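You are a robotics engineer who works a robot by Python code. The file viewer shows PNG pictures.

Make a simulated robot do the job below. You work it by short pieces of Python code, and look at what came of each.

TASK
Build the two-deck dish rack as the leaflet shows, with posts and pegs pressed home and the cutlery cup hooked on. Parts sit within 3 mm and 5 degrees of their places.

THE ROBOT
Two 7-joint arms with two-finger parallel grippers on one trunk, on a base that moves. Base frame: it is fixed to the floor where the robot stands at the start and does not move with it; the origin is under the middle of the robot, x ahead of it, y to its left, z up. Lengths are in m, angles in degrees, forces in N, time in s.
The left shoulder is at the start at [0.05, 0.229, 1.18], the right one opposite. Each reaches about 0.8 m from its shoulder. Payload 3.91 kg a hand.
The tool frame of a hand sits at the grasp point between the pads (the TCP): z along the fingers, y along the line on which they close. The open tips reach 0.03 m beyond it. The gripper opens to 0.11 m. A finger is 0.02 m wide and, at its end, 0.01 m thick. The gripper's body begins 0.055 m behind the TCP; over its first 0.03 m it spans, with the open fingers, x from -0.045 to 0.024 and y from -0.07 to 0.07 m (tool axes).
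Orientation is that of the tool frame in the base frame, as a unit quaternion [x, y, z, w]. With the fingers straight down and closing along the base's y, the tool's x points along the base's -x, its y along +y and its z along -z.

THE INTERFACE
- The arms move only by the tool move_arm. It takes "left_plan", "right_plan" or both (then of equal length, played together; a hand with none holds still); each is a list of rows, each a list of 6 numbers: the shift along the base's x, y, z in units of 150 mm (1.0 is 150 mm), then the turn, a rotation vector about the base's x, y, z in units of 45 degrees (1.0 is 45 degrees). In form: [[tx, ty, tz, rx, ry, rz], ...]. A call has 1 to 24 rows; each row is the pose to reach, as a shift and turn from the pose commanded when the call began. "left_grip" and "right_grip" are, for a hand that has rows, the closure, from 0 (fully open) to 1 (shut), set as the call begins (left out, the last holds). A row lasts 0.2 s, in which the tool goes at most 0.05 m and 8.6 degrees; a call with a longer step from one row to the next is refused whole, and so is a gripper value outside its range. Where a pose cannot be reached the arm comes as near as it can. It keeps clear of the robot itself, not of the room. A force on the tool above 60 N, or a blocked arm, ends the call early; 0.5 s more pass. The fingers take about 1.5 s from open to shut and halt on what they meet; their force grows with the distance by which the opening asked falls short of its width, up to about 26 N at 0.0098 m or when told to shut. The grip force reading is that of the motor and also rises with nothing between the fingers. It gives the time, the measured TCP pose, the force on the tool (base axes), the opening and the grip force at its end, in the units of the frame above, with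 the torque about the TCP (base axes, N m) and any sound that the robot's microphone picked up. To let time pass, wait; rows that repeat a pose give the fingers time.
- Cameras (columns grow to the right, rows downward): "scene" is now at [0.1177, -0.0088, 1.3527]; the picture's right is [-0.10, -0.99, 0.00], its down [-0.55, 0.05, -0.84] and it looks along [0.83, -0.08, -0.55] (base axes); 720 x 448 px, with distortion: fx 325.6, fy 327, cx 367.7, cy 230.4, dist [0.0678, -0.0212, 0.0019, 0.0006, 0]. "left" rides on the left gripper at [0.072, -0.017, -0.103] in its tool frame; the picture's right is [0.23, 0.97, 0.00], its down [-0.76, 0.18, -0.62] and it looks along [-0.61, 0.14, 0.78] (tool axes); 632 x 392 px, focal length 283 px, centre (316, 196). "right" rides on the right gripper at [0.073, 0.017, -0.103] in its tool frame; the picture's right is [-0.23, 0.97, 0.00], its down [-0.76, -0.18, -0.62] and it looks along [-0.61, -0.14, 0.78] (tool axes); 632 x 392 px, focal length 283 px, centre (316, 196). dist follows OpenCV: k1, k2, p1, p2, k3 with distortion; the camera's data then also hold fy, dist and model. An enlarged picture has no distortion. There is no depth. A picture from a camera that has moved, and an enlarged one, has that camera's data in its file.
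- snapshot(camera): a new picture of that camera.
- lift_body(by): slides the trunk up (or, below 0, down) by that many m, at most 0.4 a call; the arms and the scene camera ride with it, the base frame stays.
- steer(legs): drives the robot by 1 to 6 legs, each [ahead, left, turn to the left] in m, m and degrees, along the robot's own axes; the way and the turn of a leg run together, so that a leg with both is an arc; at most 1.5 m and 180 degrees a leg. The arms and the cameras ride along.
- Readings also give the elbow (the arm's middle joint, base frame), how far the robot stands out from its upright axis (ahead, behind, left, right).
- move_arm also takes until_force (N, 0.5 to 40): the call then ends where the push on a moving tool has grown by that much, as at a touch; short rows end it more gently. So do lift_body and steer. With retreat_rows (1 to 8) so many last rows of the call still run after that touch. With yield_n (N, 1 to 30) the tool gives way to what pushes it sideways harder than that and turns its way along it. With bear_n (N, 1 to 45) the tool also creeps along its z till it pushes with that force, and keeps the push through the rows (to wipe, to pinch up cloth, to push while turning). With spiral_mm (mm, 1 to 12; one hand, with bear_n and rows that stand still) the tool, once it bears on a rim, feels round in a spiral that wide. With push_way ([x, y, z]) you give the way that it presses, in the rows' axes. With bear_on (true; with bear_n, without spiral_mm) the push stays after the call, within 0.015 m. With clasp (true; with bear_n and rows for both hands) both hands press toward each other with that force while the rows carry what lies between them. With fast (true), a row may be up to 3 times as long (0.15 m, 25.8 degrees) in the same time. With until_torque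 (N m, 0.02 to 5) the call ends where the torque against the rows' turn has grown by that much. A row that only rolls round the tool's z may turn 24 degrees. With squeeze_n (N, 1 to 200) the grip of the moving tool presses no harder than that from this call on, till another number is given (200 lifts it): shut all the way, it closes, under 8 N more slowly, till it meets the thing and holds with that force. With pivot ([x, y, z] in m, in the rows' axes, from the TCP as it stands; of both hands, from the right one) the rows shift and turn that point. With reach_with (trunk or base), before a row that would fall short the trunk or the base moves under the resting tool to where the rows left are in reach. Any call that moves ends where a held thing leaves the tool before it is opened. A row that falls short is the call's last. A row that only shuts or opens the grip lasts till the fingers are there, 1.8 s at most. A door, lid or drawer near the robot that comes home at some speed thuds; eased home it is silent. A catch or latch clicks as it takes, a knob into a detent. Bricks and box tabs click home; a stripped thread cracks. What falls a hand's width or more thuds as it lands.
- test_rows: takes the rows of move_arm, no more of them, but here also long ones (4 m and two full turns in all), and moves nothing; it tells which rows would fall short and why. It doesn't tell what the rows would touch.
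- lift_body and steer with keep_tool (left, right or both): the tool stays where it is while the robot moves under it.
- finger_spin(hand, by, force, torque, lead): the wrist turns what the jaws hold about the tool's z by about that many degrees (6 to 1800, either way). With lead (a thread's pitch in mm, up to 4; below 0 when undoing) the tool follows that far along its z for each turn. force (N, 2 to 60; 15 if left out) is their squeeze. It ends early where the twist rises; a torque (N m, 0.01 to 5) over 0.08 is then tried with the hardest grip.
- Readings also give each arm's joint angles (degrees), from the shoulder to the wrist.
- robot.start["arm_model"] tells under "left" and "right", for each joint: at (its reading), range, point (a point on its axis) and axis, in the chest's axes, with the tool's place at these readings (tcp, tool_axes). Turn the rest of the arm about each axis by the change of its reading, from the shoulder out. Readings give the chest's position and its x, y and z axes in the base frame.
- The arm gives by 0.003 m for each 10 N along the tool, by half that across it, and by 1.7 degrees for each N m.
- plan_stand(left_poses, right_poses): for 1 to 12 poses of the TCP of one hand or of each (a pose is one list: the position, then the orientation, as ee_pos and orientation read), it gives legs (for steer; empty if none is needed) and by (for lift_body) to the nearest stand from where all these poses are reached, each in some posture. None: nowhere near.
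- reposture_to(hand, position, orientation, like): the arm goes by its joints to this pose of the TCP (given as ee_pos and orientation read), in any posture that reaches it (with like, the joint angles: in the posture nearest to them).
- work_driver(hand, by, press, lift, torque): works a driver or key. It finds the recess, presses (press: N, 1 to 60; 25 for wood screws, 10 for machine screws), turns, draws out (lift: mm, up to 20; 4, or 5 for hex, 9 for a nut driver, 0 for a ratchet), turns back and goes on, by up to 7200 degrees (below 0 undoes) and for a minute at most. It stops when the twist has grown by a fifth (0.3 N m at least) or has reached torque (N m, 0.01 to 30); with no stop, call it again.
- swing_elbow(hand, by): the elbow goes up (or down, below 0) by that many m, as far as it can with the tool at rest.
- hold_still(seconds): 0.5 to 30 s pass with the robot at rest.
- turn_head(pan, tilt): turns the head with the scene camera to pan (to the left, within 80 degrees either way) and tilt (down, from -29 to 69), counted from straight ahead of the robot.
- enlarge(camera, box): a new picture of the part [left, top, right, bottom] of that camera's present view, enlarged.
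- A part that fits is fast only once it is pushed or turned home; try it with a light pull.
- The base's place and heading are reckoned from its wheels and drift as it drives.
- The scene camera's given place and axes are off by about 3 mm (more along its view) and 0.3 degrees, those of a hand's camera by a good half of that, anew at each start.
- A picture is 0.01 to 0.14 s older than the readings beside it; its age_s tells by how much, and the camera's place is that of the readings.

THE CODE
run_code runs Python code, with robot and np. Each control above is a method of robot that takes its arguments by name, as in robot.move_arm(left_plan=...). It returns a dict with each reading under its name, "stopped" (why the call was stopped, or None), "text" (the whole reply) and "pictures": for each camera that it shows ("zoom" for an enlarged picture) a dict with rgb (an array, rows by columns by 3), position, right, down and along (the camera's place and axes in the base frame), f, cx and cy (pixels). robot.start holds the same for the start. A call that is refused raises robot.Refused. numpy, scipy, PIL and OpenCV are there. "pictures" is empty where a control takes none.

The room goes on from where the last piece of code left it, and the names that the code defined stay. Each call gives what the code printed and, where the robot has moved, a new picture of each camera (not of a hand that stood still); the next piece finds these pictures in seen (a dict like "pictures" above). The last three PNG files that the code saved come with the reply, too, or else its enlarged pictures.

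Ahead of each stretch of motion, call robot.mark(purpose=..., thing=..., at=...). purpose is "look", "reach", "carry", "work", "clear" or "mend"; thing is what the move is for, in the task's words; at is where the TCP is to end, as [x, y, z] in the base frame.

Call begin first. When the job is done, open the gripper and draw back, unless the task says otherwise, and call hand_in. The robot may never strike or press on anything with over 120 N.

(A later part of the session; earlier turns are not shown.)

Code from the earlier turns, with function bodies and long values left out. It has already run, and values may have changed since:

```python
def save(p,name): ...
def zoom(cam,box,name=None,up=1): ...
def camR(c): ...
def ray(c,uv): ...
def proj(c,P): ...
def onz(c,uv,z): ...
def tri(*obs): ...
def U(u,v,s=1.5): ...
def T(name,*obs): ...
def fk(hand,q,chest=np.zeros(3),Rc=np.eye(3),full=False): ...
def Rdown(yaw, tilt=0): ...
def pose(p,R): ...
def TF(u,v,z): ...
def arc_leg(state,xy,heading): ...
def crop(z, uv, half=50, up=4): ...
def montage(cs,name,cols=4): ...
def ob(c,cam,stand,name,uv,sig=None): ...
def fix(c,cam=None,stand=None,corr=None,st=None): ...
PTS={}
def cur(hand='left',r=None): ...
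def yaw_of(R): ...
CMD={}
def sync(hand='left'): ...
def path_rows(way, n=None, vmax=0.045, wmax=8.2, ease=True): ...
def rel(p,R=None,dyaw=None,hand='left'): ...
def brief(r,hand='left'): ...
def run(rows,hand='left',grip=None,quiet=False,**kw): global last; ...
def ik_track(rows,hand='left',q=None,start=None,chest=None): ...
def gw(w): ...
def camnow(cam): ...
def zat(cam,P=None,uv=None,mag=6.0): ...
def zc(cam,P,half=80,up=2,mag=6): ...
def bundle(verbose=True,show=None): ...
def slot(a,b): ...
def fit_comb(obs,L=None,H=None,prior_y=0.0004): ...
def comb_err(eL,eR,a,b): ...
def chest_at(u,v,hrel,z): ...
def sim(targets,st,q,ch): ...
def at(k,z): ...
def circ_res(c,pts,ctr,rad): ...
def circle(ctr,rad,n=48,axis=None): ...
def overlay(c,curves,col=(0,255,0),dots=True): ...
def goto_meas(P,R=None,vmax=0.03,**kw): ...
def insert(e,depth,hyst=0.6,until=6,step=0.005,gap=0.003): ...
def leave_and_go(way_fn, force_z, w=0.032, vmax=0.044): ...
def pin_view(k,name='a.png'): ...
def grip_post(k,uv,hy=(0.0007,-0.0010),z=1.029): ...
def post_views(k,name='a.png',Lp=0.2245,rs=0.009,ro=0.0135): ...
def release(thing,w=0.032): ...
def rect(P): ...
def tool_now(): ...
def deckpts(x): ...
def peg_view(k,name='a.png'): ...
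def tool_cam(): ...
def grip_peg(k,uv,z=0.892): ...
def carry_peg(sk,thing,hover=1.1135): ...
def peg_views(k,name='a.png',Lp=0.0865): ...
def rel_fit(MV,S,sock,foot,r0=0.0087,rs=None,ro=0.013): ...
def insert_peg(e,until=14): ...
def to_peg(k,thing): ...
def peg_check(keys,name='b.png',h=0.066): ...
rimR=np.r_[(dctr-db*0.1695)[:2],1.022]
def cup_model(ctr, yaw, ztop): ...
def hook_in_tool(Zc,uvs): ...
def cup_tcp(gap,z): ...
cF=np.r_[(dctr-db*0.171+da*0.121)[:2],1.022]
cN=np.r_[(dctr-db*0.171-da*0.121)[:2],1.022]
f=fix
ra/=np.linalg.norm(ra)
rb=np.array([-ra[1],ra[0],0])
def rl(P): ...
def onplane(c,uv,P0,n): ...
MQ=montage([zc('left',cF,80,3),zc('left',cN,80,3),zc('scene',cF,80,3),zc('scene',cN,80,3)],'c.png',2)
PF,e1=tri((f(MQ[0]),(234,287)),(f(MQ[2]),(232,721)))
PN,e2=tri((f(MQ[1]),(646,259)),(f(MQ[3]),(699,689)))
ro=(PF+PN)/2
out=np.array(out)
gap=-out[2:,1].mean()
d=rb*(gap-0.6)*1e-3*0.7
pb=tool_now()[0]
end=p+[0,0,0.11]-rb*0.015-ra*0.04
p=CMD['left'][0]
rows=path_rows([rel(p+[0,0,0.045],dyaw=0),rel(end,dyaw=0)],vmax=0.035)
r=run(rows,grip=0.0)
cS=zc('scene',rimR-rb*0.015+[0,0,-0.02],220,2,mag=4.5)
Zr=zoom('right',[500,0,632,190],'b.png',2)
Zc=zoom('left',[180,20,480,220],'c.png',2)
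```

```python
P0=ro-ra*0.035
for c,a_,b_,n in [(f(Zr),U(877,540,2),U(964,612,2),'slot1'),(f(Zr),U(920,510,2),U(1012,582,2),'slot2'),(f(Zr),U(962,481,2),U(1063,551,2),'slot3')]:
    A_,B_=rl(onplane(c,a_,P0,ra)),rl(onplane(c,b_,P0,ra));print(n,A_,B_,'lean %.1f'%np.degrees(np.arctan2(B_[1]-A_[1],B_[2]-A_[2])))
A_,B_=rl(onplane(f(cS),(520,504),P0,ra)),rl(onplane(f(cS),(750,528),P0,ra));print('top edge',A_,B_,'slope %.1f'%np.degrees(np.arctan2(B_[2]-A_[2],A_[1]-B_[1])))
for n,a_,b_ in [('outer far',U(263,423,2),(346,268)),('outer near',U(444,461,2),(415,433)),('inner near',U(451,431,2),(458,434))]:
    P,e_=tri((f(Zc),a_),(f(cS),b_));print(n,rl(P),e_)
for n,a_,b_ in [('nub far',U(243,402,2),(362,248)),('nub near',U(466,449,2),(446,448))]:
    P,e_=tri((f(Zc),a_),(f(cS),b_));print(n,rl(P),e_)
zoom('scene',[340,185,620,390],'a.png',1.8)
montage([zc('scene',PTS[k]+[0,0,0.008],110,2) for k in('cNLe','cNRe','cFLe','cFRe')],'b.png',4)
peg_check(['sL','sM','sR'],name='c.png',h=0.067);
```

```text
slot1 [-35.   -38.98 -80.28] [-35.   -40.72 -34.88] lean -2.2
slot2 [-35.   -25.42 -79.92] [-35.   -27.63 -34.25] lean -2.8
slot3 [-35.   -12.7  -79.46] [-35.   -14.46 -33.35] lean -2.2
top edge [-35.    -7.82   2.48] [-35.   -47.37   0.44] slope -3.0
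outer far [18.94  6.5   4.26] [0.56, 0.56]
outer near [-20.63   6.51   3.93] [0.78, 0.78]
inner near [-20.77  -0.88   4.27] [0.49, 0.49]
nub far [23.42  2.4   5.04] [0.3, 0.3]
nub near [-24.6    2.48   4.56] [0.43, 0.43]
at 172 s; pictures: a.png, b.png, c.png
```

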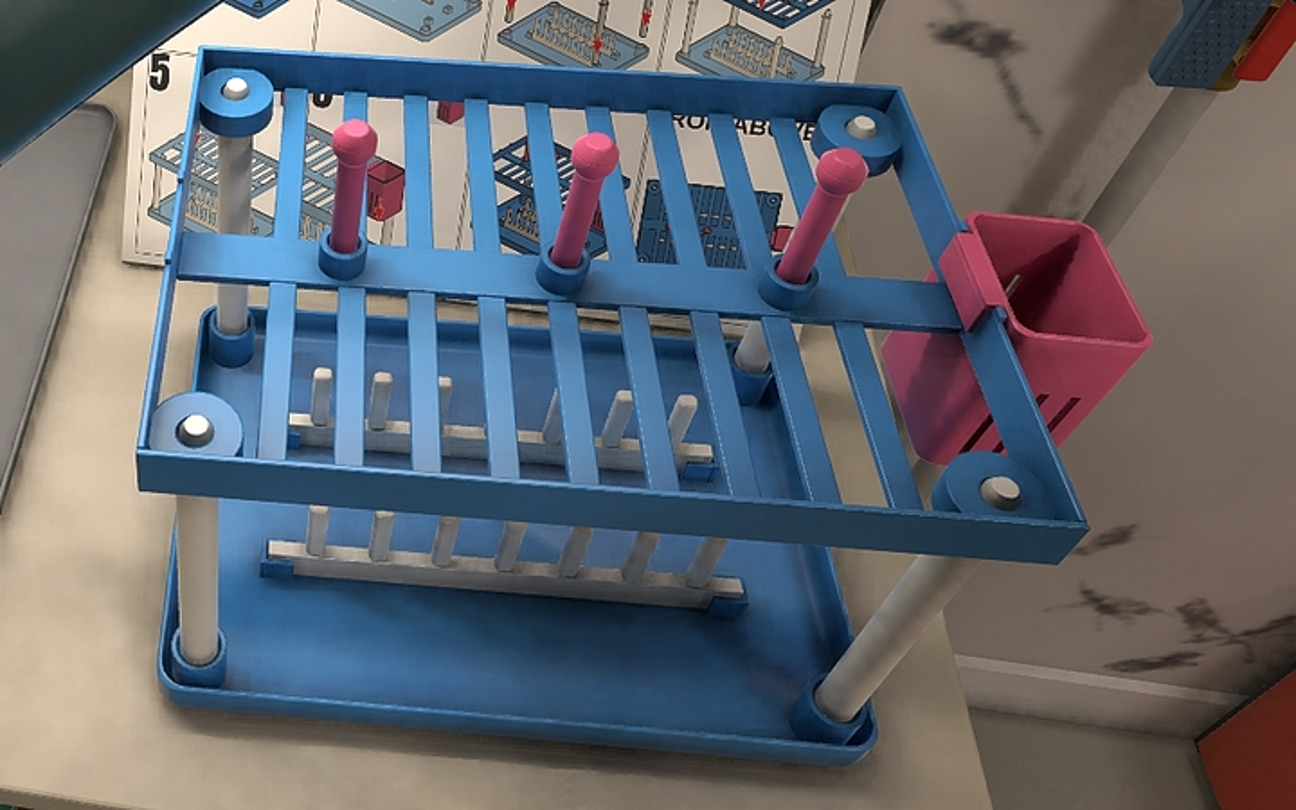

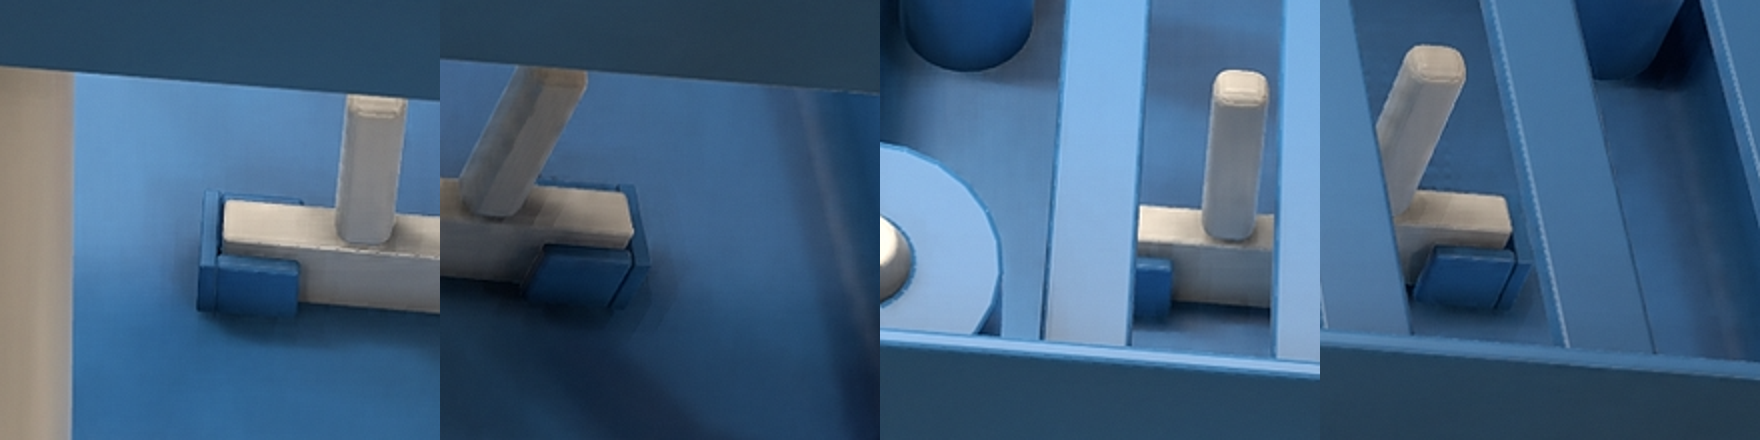

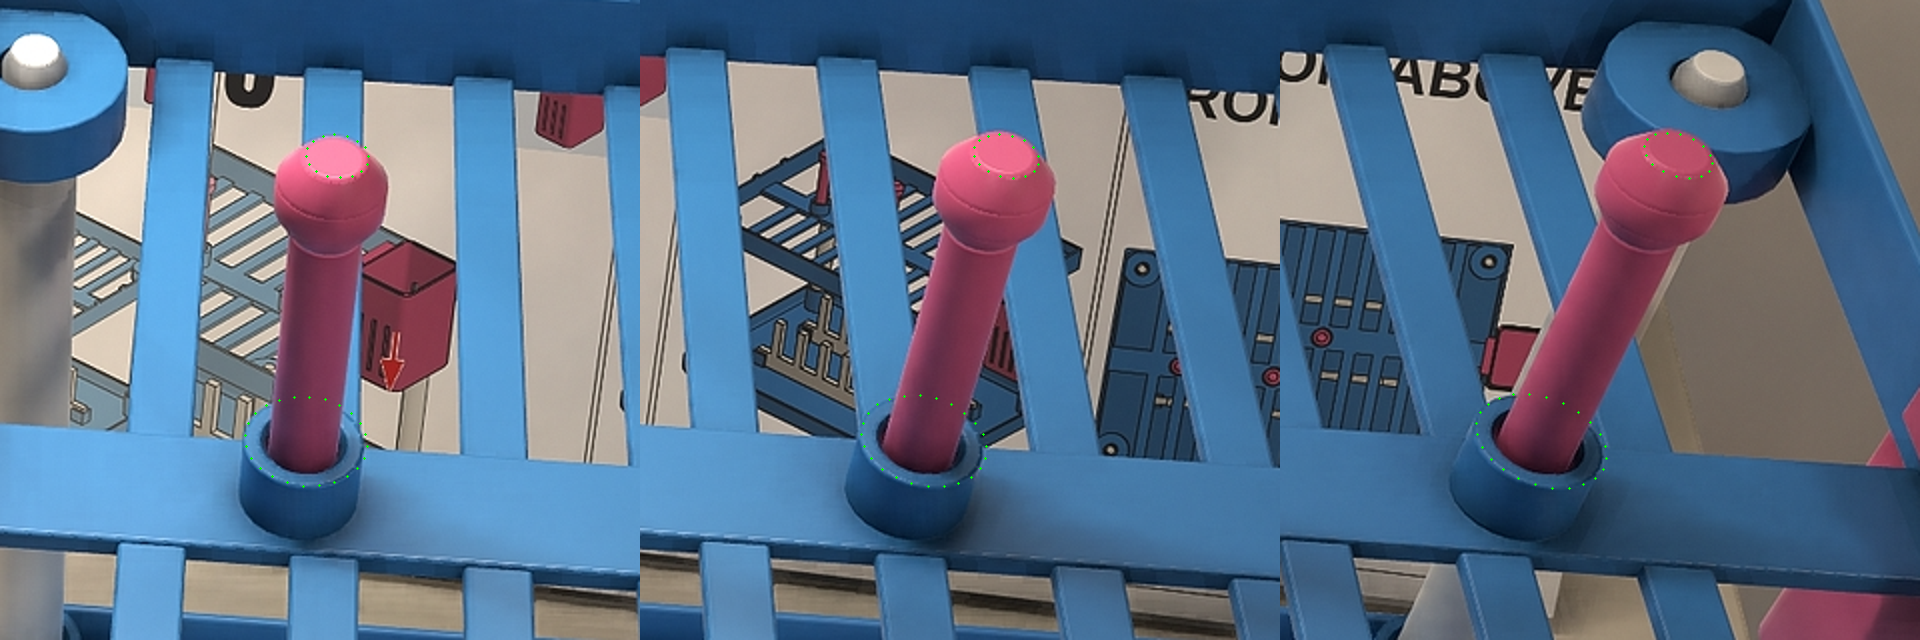

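Request:
hand_in()

```text
Handed in.
```

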